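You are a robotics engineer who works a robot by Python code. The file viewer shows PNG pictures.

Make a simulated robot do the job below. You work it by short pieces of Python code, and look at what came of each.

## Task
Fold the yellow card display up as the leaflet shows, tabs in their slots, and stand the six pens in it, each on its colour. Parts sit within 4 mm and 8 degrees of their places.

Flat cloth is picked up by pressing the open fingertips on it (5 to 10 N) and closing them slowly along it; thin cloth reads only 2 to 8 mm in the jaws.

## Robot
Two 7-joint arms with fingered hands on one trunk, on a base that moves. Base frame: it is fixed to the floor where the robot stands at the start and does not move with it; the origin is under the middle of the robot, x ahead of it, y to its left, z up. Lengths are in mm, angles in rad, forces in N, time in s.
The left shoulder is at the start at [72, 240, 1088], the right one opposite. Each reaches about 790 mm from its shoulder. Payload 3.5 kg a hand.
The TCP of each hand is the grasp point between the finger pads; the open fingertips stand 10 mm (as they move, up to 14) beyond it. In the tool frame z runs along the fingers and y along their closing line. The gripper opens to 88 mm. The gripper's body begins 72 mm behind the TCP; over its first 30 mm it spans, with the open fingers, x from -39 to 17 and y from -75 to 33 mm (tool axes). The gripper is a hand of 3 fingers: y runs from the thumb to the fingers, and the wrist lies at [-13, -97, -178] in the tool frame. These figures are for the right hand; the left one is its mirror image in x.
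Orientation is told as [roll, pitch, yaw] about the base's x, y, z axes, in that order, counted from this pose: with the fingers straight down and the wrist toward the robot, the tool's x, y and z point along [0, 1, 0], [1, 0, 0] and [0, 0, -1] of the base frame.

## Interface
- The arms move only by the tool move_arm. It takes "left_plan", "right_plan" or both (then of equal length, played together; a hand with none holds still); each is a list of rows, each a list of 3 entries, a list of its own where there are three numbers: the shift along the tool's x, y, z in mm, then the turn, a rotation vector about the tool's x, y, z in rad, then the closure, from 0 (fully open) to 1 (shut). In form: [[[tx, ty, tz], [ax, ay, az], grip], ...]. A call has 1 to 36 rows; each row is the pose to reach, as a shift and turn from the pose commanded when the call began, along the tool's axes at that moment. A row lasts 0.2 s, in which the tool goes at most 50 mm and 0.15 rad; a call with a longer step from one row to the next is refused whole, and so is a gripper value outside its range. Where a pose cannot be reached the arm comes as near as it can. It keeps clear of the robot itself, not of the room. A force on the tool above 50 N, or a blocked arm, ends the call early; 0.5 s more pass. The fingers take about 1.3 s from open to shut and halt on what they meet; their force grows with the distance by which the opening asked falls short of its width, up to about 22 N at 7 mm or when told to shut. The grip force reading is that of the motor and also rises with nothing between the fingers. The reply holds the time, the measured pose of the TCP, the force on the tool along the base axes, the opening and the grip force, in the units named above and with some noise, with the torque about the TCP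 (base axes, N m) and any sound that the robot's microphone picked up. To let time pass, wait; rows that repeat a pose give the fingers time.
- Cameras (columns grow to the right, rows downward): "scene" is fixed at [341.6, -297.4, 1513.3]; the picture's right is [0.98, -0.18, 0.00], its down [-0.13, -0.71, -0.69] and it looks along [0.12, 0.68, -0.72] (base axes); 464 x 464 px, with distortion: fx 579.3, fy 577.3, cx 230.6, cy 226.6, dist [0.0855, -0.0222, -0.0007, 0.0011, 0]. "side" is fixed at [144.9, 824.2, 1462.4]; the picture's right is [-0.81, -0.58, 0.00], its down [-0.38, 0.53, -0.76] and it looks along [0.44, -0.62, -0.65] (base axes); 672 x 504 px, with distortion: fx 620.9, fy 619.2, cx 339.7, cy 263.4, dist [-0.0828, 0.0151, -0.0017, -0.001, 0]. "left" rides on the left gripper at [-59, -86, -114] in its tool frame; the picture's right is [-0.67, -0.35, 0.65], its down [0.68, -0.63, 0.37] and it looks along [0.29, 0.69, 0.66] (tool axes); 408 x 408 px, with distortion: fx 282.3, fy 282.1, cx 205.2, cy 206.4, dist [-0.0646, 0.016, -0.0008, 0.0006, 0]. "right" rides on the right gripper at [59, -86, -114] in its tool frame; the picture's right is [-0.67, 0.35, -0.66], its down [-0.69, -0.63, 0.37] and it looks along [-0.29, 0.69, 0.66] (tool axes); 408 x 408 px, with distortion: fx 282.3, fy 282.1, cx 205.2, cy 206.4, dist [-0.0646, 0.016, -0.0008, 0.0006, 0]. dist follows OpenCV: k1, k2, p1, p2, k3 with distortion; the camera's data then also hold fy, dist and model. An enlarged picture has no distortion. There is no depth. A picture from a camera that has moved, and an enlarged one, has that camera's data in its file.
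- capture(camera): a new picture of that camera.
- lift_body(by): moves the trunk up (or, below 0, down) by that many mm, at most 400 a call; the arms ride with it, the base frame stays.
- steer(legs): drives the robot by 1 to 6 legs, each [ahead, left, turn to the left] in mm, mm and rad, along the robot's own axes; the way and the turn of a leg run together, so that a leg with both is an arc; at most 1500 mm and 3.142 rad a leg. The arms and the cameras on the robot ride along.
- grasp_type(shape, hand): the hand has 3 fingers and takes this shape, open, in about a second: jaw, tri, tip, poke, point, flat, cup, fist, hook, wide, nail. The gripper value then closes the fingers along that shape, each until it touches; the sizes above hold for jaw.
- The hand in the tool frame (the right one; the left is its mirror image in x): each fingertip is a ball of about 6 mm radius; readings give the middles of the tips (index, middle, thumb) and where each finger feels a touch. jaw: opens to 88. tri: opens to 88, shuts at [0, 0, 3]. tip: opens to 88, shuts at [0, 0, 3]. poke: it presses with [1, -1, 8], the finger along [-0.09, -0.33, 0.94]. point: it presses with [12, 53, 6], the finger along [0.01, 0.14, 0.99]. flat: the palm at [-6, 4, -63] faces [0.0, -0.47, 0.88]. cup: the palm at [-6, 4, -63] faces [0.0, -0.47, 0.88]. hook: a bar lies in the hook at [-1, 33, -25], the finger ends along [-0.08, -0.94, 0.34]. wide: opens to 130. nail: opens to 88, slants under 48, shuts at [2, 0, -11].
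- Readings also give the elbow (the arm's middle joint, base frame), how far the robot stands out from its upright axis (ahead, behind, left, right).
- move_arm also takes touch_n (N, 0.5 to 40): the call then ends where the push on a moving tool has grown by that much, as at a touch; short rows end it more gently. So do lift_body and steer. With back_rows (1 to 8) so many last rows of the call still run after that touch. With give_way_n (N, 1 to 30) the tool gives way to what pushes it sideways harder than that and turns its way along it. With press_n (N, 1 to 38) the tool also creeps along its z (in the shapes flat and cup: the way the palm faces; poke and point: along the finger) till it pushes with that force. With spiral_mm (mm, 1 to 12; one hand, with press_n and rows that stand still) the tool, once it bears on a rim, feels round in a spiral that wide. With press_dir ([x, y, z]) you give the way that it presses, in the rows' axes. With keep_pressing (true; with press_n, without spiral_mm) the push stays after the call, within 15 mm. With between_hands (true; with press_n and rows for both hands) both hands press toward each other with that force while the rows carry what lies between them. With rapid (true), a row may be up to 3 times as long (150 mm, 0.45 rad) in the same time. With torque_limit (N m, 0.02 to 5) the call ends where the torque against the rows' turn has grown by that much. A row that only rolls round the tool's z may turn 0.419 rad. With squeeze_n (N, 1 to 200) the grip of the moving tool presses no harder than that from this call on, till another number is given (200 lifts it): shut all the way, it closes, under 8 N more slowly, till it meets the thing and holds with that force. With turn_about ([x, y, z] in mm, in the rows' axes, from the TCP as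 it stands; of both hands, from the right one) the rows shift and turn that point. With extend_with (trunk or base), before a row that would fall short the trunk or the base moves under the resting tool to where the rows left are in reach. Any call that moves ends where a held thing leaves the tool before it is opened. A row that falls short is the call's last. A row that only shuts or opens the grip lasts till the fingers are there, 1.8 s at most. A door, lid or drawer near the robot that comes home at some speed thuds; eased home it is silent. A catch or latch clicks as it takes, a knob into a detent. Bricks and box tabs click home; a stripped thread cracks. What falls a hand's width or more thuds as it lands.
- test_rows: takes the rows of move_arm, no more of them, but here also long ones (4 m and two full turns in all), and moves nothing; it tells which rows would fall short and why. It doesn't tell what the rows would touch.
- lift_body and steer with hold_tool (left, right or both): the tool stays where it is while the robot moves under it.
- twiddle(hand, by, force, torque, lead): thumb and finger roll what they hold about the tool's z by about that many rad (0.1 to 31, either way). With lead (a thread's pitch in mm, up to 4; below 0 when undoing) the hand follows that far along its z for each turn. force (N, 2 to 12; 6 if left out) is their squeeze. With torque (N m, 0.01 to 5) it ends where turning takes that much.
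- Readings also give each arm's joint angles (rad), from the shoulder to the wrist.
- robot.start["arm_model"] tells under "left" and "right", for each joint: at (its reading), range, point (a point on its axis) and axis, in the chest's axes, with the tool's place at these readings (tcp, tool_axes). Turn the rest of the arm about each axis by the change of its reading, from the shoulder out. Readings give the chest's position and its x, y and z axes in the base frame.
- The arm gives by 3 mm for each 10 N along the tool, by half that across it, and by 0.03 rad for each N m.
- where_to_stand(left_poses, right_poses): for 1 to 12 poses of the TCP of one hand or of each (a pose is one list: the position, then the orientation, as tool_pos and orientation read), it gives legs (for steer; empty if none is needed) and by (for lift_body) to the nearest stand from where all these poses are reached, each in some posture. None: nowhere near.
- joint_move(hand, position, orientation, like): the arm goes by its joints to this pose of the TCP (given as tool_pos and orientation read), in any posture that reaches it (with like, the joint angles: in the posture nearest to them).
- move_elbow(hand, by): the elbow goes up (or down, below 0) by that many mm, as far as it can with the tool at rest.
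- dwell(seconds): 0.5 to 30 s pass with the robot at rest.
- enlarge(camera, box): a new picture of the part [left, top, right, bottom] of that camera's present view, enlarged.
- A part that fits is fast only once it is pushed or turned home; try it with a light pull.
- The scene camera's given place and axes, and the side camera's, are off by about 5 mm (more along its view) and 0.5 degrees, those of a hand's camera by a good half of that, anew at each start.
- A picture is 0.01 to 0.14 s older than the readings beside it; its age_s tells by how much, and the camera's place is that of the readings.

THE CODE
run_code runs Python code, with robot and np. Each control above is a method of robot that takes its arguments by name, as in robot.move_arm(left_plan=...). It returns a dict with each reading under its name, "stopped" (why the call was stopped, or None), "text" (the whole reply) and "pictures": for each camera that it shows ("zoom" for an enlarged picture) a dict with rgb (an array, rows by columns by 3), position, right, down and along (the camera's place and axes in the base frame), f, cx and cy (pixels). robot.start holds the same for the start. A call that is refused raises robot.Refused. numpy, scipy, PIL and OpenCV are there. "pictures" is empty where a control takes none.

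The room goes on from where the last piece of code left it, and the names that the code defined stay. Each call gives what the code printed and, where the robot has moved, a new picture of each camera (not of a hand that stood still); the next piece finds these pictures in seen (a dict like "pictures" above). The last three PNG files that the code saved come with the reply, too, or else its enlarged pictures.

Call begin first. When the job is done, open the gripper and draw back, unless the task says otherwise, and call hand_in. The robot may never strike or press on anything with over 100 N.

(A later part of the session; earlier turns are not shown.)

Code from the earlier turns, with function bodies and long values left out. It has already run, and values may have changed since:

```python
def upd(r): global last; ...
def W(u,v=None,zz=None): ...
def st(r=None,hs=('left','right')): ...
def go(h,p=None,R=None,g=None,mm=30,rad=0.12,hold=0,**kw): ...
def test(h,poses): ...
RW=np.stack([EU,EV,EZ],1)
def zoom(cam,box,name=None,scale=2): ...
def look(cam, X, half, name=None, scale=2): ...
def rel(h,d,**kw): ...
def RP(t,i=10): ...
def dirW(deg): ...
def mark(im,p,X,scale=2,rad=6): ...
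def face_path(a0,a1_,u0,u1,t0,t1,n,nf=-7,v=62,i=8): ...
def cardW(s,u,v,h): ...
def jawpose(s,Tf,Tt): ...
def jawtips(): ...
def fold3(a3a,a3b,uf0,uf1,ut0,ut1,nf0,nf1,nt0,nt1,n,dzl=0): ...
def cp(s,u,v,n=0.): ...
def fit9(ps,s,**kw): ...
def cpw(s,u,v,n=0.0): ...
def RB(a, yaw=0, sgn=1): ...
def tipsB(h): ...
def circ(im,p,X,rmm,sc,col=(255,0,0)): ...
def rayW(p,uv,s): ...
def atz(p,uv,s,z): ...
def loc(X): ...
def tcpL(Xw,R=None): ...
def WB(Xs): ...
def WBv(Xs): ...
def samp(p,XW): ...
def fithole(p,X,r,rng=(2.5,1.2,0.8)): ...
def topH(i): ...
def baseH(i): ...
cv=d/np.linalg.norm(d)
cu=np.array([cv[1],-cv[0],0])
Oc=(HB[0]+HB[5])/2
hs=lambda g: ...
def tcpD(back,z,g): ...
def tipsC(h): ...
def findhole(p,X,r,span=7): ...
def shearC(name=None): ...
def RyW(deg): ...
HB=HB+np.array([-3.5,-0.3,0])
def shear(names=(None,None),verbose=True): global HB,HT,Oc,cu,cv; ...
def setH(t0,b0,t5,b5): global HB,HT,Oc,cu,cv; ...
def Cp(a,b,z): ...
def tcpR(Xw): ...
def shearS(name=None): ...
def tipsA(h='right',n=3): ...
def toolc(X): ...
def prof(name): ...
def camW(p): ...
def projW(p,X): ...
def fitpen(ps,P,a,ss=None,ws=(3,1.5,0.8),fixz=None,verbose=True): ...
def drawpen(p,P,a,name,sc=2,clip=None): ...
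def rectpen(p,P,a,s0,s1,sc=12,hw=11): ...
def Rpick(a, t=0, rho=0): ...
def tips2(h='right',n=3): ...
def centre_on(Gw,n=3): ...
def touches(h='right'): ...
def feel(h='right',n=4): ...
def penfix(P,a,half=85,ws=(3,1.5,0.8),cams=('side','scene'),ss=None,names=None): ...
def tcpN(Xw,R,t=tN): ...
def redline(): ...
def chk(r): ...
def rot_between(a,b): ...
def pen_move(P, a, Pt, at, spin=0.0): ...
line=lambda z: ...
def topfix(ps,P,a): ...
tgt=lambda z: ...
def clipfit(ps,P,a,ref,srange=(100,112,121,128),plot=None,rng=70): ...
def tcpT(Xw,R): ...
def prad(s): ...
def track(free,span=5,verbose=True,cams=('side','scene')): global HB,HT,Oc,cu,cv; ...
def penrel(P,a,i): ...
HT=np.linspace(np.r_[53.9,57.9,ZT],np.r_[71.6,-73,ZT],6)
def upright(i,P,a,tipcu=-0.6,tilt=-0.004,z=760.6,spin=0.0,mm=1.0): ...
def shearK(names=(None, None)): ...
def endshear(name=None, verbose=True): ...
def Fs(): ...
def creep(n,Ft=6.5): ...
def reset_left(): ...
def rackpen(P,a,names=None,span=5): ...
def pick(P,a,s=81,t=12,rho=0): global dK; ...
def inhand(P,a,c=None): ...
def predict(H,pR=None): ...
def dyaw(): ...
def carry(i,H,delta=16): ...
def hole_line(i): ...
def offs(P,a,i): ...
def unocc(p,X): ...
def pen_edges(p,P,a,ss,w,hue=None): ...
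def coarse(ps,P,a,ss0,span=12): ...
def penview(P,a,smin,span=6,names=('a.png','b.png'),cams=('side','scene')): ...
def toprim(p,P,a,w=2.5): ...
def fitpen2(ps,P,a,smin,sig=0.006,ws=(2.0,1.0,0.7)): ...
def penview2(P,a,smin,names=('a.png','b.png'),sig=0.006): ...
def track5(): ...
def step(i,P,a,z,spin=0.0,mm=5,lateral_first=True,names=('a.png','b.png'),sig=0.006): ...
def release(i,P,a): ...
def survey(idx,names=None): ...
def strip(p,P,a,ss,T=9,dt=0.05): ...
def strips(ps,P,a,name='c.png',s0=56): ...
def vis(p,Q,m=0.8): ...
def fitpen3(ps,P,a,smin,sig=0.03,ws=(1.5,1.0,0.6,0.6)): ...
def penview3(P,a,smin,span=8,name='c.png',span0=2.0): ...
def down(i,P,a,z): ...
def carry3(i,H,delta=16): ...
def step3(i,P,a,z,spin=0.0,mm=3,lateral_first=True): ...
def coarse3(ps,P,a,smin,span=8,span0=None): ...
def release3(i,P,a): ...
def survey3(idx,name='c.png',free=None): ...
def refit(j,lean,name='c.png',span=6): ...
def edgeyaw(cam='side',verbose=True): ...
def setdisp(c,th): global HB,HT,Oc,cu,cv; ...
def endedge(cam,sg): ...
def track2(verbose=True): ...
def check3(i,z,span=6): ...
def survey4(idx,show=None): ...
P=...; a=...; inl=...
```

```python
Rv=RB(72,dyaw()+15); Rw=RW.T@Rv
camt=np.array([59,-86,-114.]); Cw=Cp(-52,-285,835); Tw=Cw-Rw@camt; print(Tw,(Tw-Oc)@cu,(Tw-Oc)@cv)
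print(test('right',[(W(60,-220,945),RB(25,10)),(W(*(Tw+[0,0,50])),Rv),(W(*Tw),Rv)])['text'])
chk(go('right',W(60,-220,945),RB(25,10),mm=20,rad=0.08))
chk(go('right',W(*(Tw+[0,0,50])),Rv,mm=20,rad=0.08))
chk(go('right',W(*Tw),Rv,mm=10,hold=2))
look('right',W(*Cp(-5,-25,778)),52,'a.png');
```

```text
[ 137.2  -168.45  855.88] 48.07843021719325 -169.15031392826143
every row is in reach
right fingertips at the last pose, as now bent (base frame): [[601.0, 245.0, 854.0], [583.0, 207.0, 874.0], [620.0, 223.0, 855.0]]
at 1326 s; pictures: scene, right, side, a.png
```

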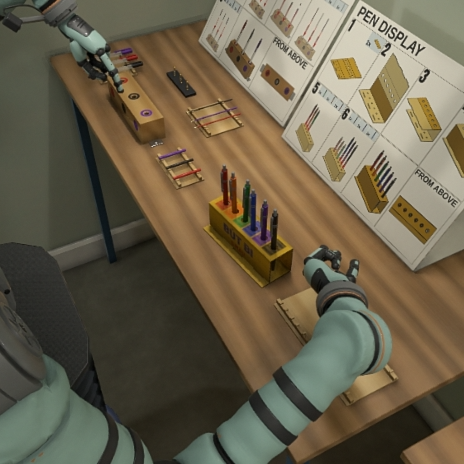

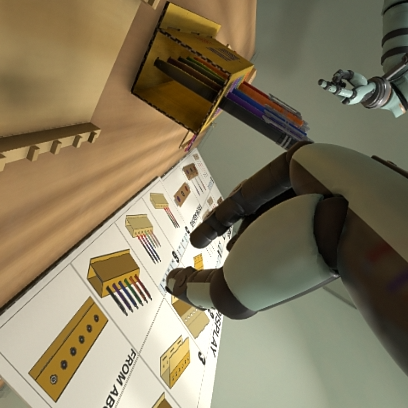

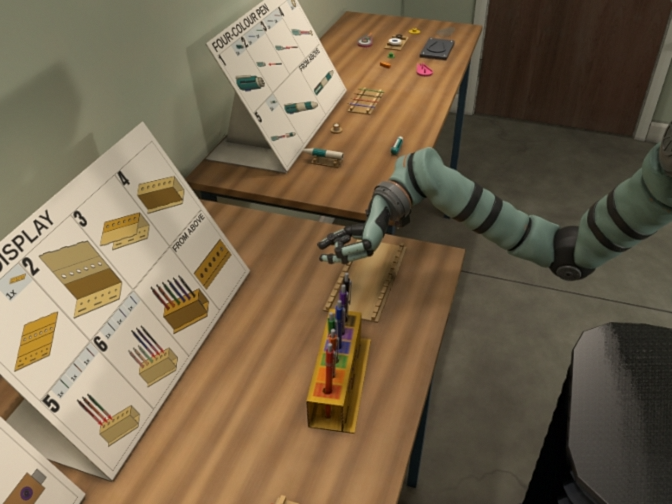

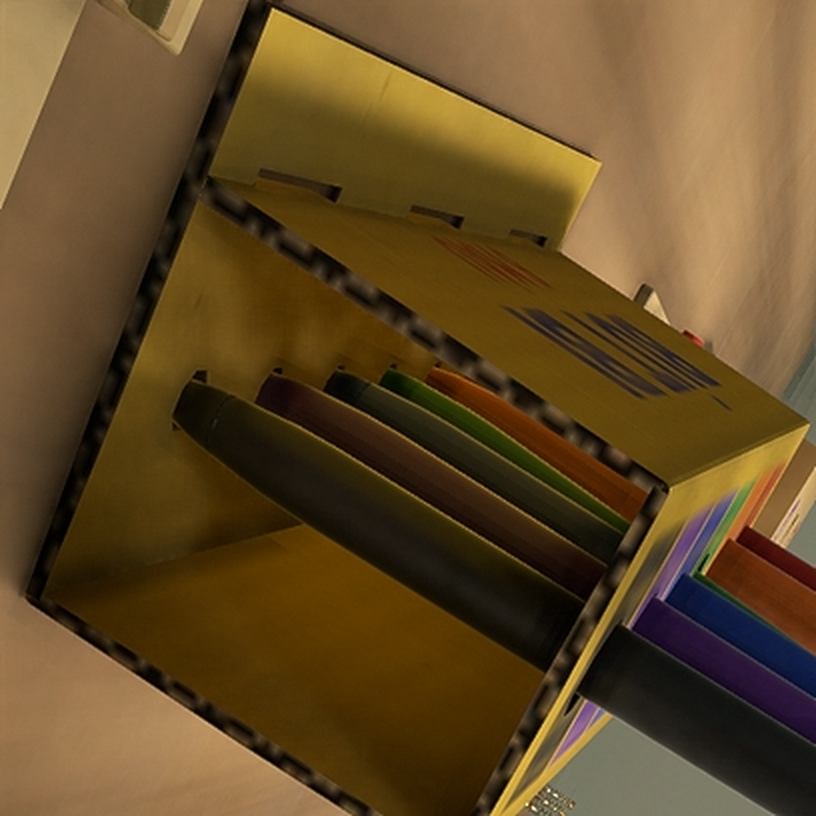

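```python
chk(go('right',W(*(Tw+[0,-20,70])),Rv,mm=15))
chk(go('right',W(20,-290,960),RB(45,5),mm=20,rad=0.08))
go('right',g=0.0,hold=3)
upd(robot.dwell(seconds=10))
st(hs=('left','right'))
survey4([0,1,2,3,4,5])
look('scene',W(*(HT.mean(0)+[0,0,15])),115,'a.png')
zoom('side',[20,215,250,388],'b.png',1.5); zoom('scene',[335,140,455,260],'c.png',2);
```

```text
t 1344.8 stopped: None
  left [-62.45 350.82 931.1 ] [ -0.17   0.92 -44.65] F [ 0.04 -0.02  0.  ] w 0.1 gf 0.1 elb [-362.  497.  970.] q [0.056, 1.166, 0.581, 2.161, 2.22, -1.834, 0.264]
  right [  19.56 -291.81  958.  ] [-45.03  -0.17  94.98] F [-0.07 -0.05  0.  ] w 82.7 gf 0.1 elb [-288. -515.  915.] q [0.365, 0.967, 0.309, 2.264, 1.986, -1.571, -0.766]
display [64.24 -8.45] yaw 8.64 check -0.2
0 inl [174, 147] [-0.5   0.07] clip [ 9.5 -0.5]
  rel base hole: tip [-0.04, -1.16] top [-1.91, -0.93] mid [-2.44, -0.87] tipz 759.87 tilt 1.90
1 inl [55, 157] [-0.23  0.12] clip [8.5 0.5]
  rel base hole: tip [0.2, -0.49] top [-1.71, 0.48] mid [-2.24, 0.76] tipz 760.07 tilt 2.15
2 inl [72, 100] [-0.07  0.06] clip [-22.   3.]
  rel base hole: tip [0.15, -0.07] top [1.24, -0.53] mid [1.54, -0.65] tipz 760.18 tilt 1.19
3 inl [112, 156] [-0.05  0.04] clip [ 1. -3.]
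  rel base hole: tip [-0.4, -0.54] top [-1.88, 0.46] mid [-2.29, 0.74] tipz 760.25 tilt 1.79
4 inl [62, 152] [-0.12  0.13] clip [1.5 5. ]
  rel base hole: tip [-1.47, -1.19] top [-2.54, -1.48] mid [-2.84, -1.56] tipz 760.21 tilt 1.11
5 inl [60, 151] [-0.05  0.05] clip [8. 2.]
  rel base hole: tip [0.1, -0.46] top [-1.91, -0.56] mid [-2.47, -0.58] tipz 760.29 tilt 2.02
at 1345 s; pictures: scene, right, side, a.png, b.png, c.png
```

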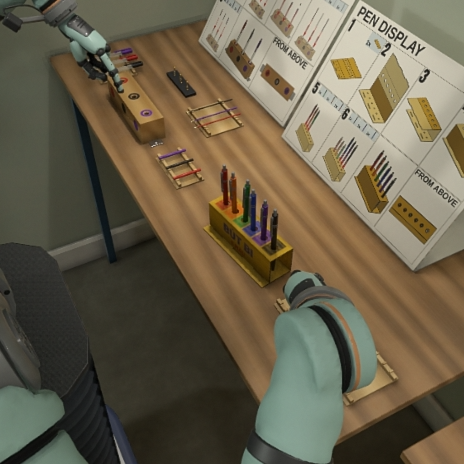

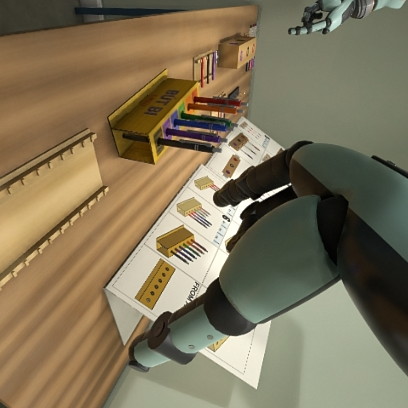

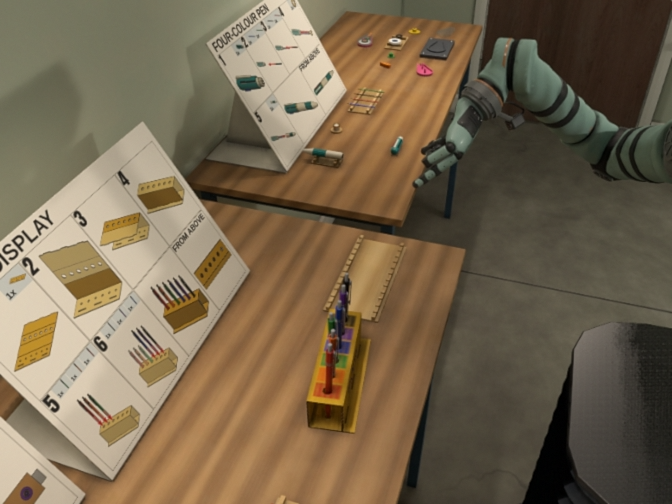

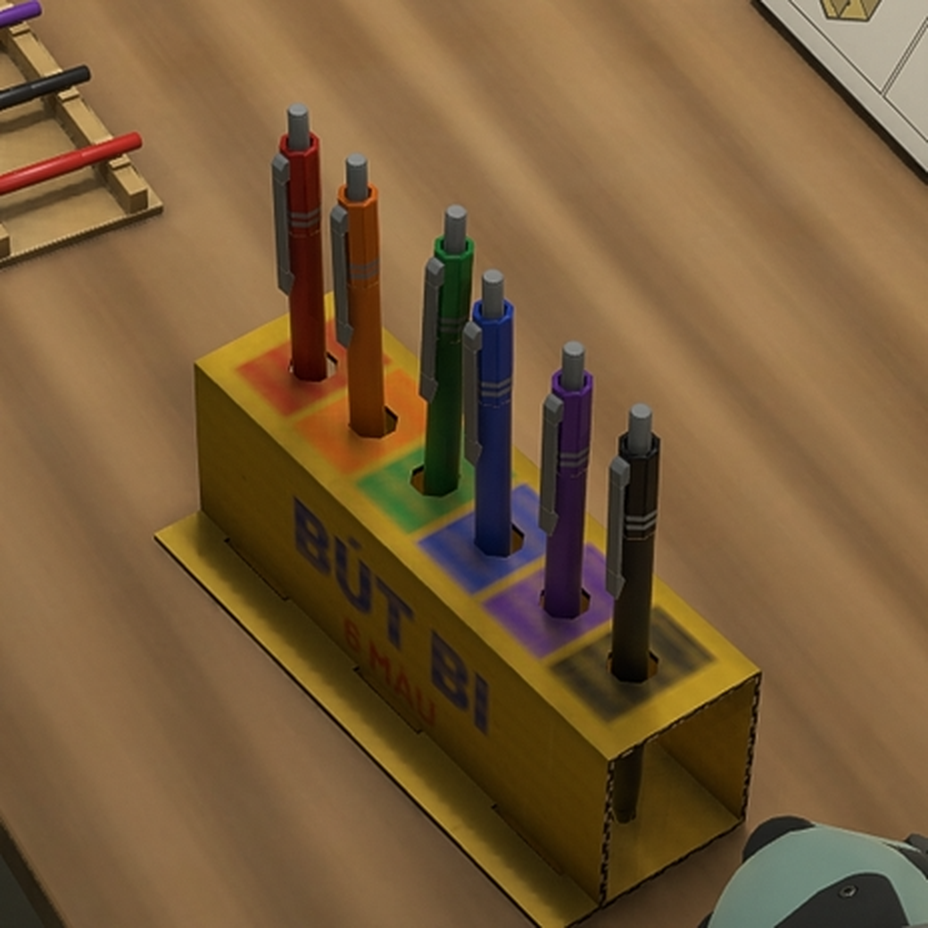

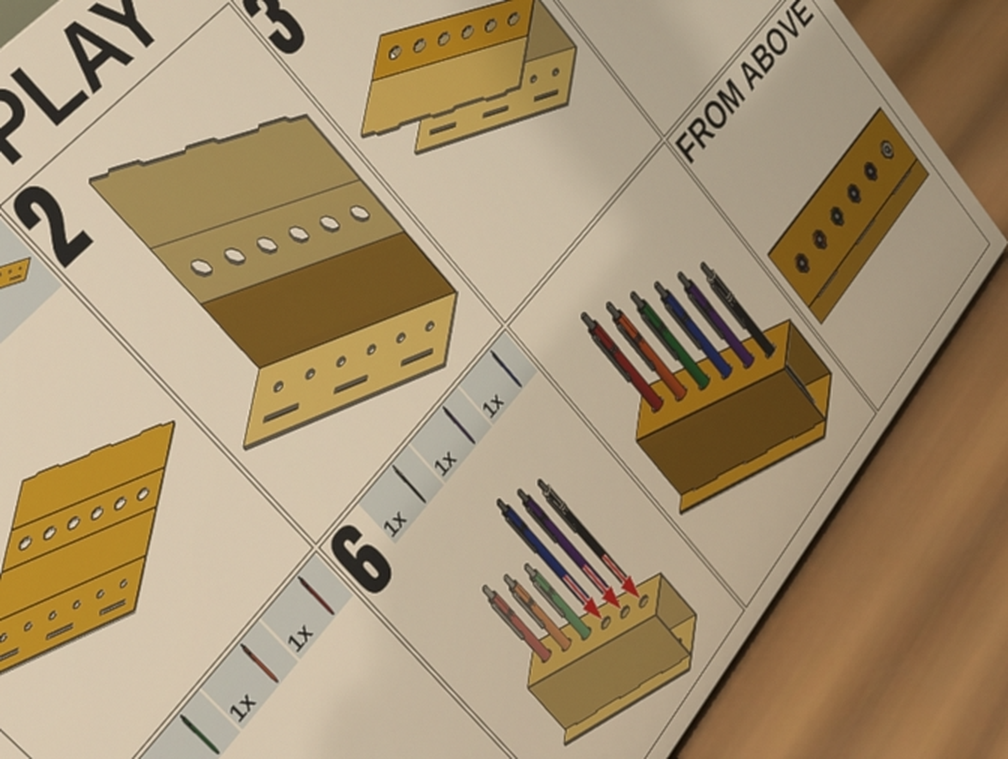

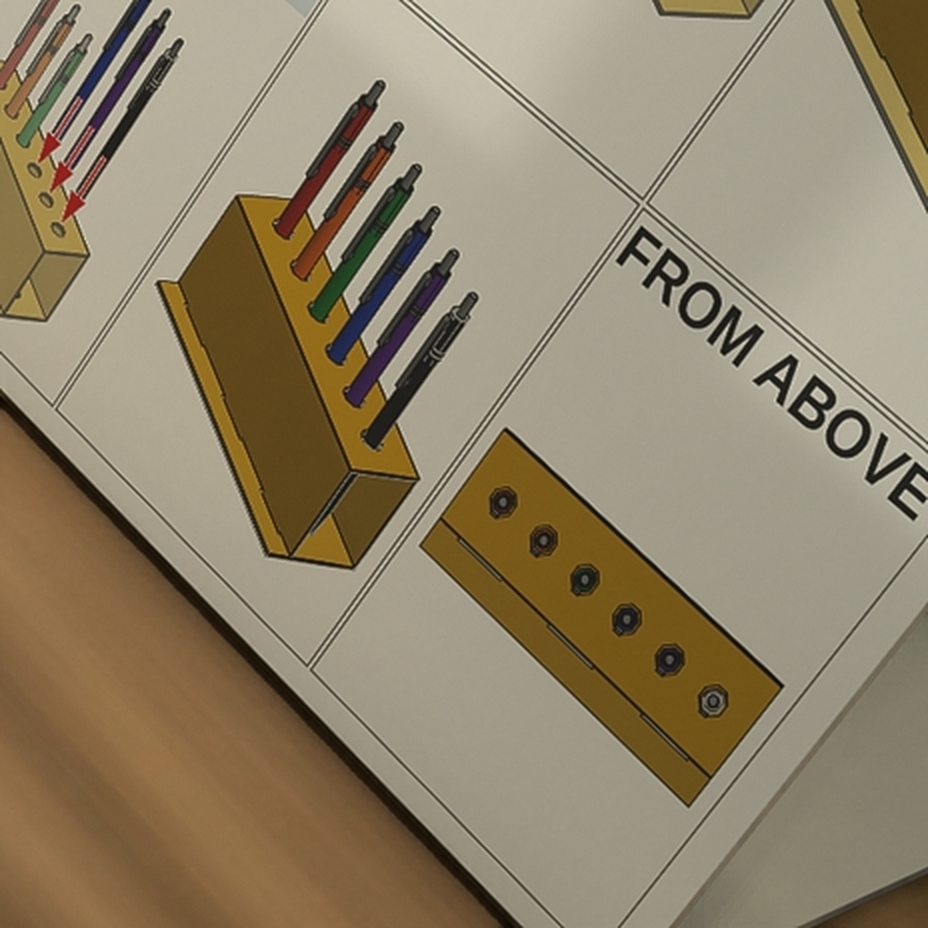

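```python
upd(robot.grasp_type(shape='jaw',hand='left'))
st(hs=('left','right'))
```

```text
t 1345.7 stopped: None
  left [-62.45 350.82 931.1 ] [ -0.17   0.92 -44.65] F [ 0.51 -0.06 -0.5 ] w 79.5 gf 0.1 elb [-362.  497.  970.] q [0.056, 1.166, 0.581, 2.161, 2.22, -1.834, 0.264]
  right [  19.56 -291.81  958.  ] [-45.03  -0.17  94.98] F [-0.09 -0.29 -0.2 ] w 82.7 gf 0.0 elb [-288. -515.  915.] q [0.365, 0.967, 0.309, 2.264, 1.986, -1.571, -0.766]
at 1346 s; pictures: scene, left, side
```

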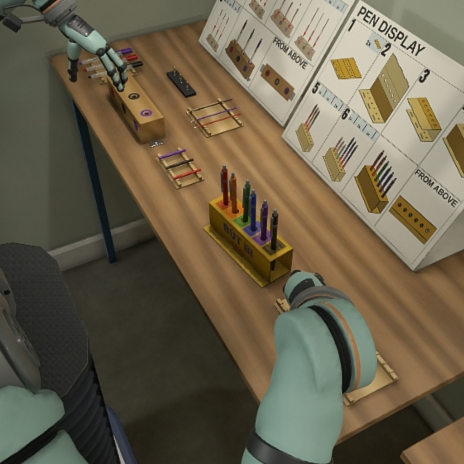

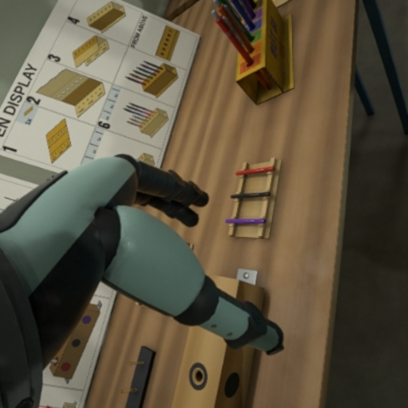

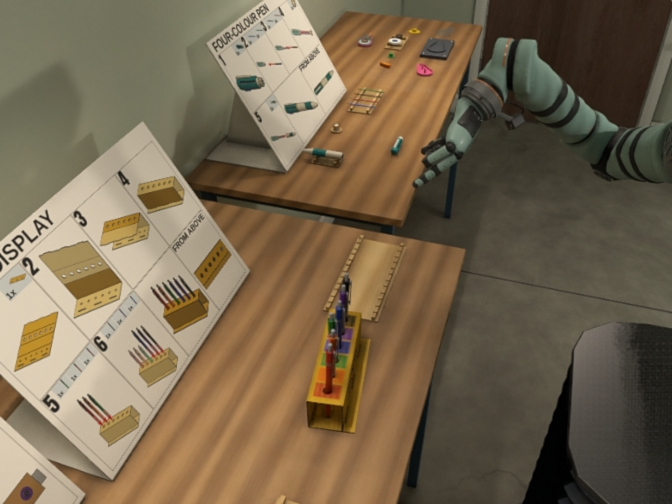

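Request:
hand_in()

```text
Handed in.
```

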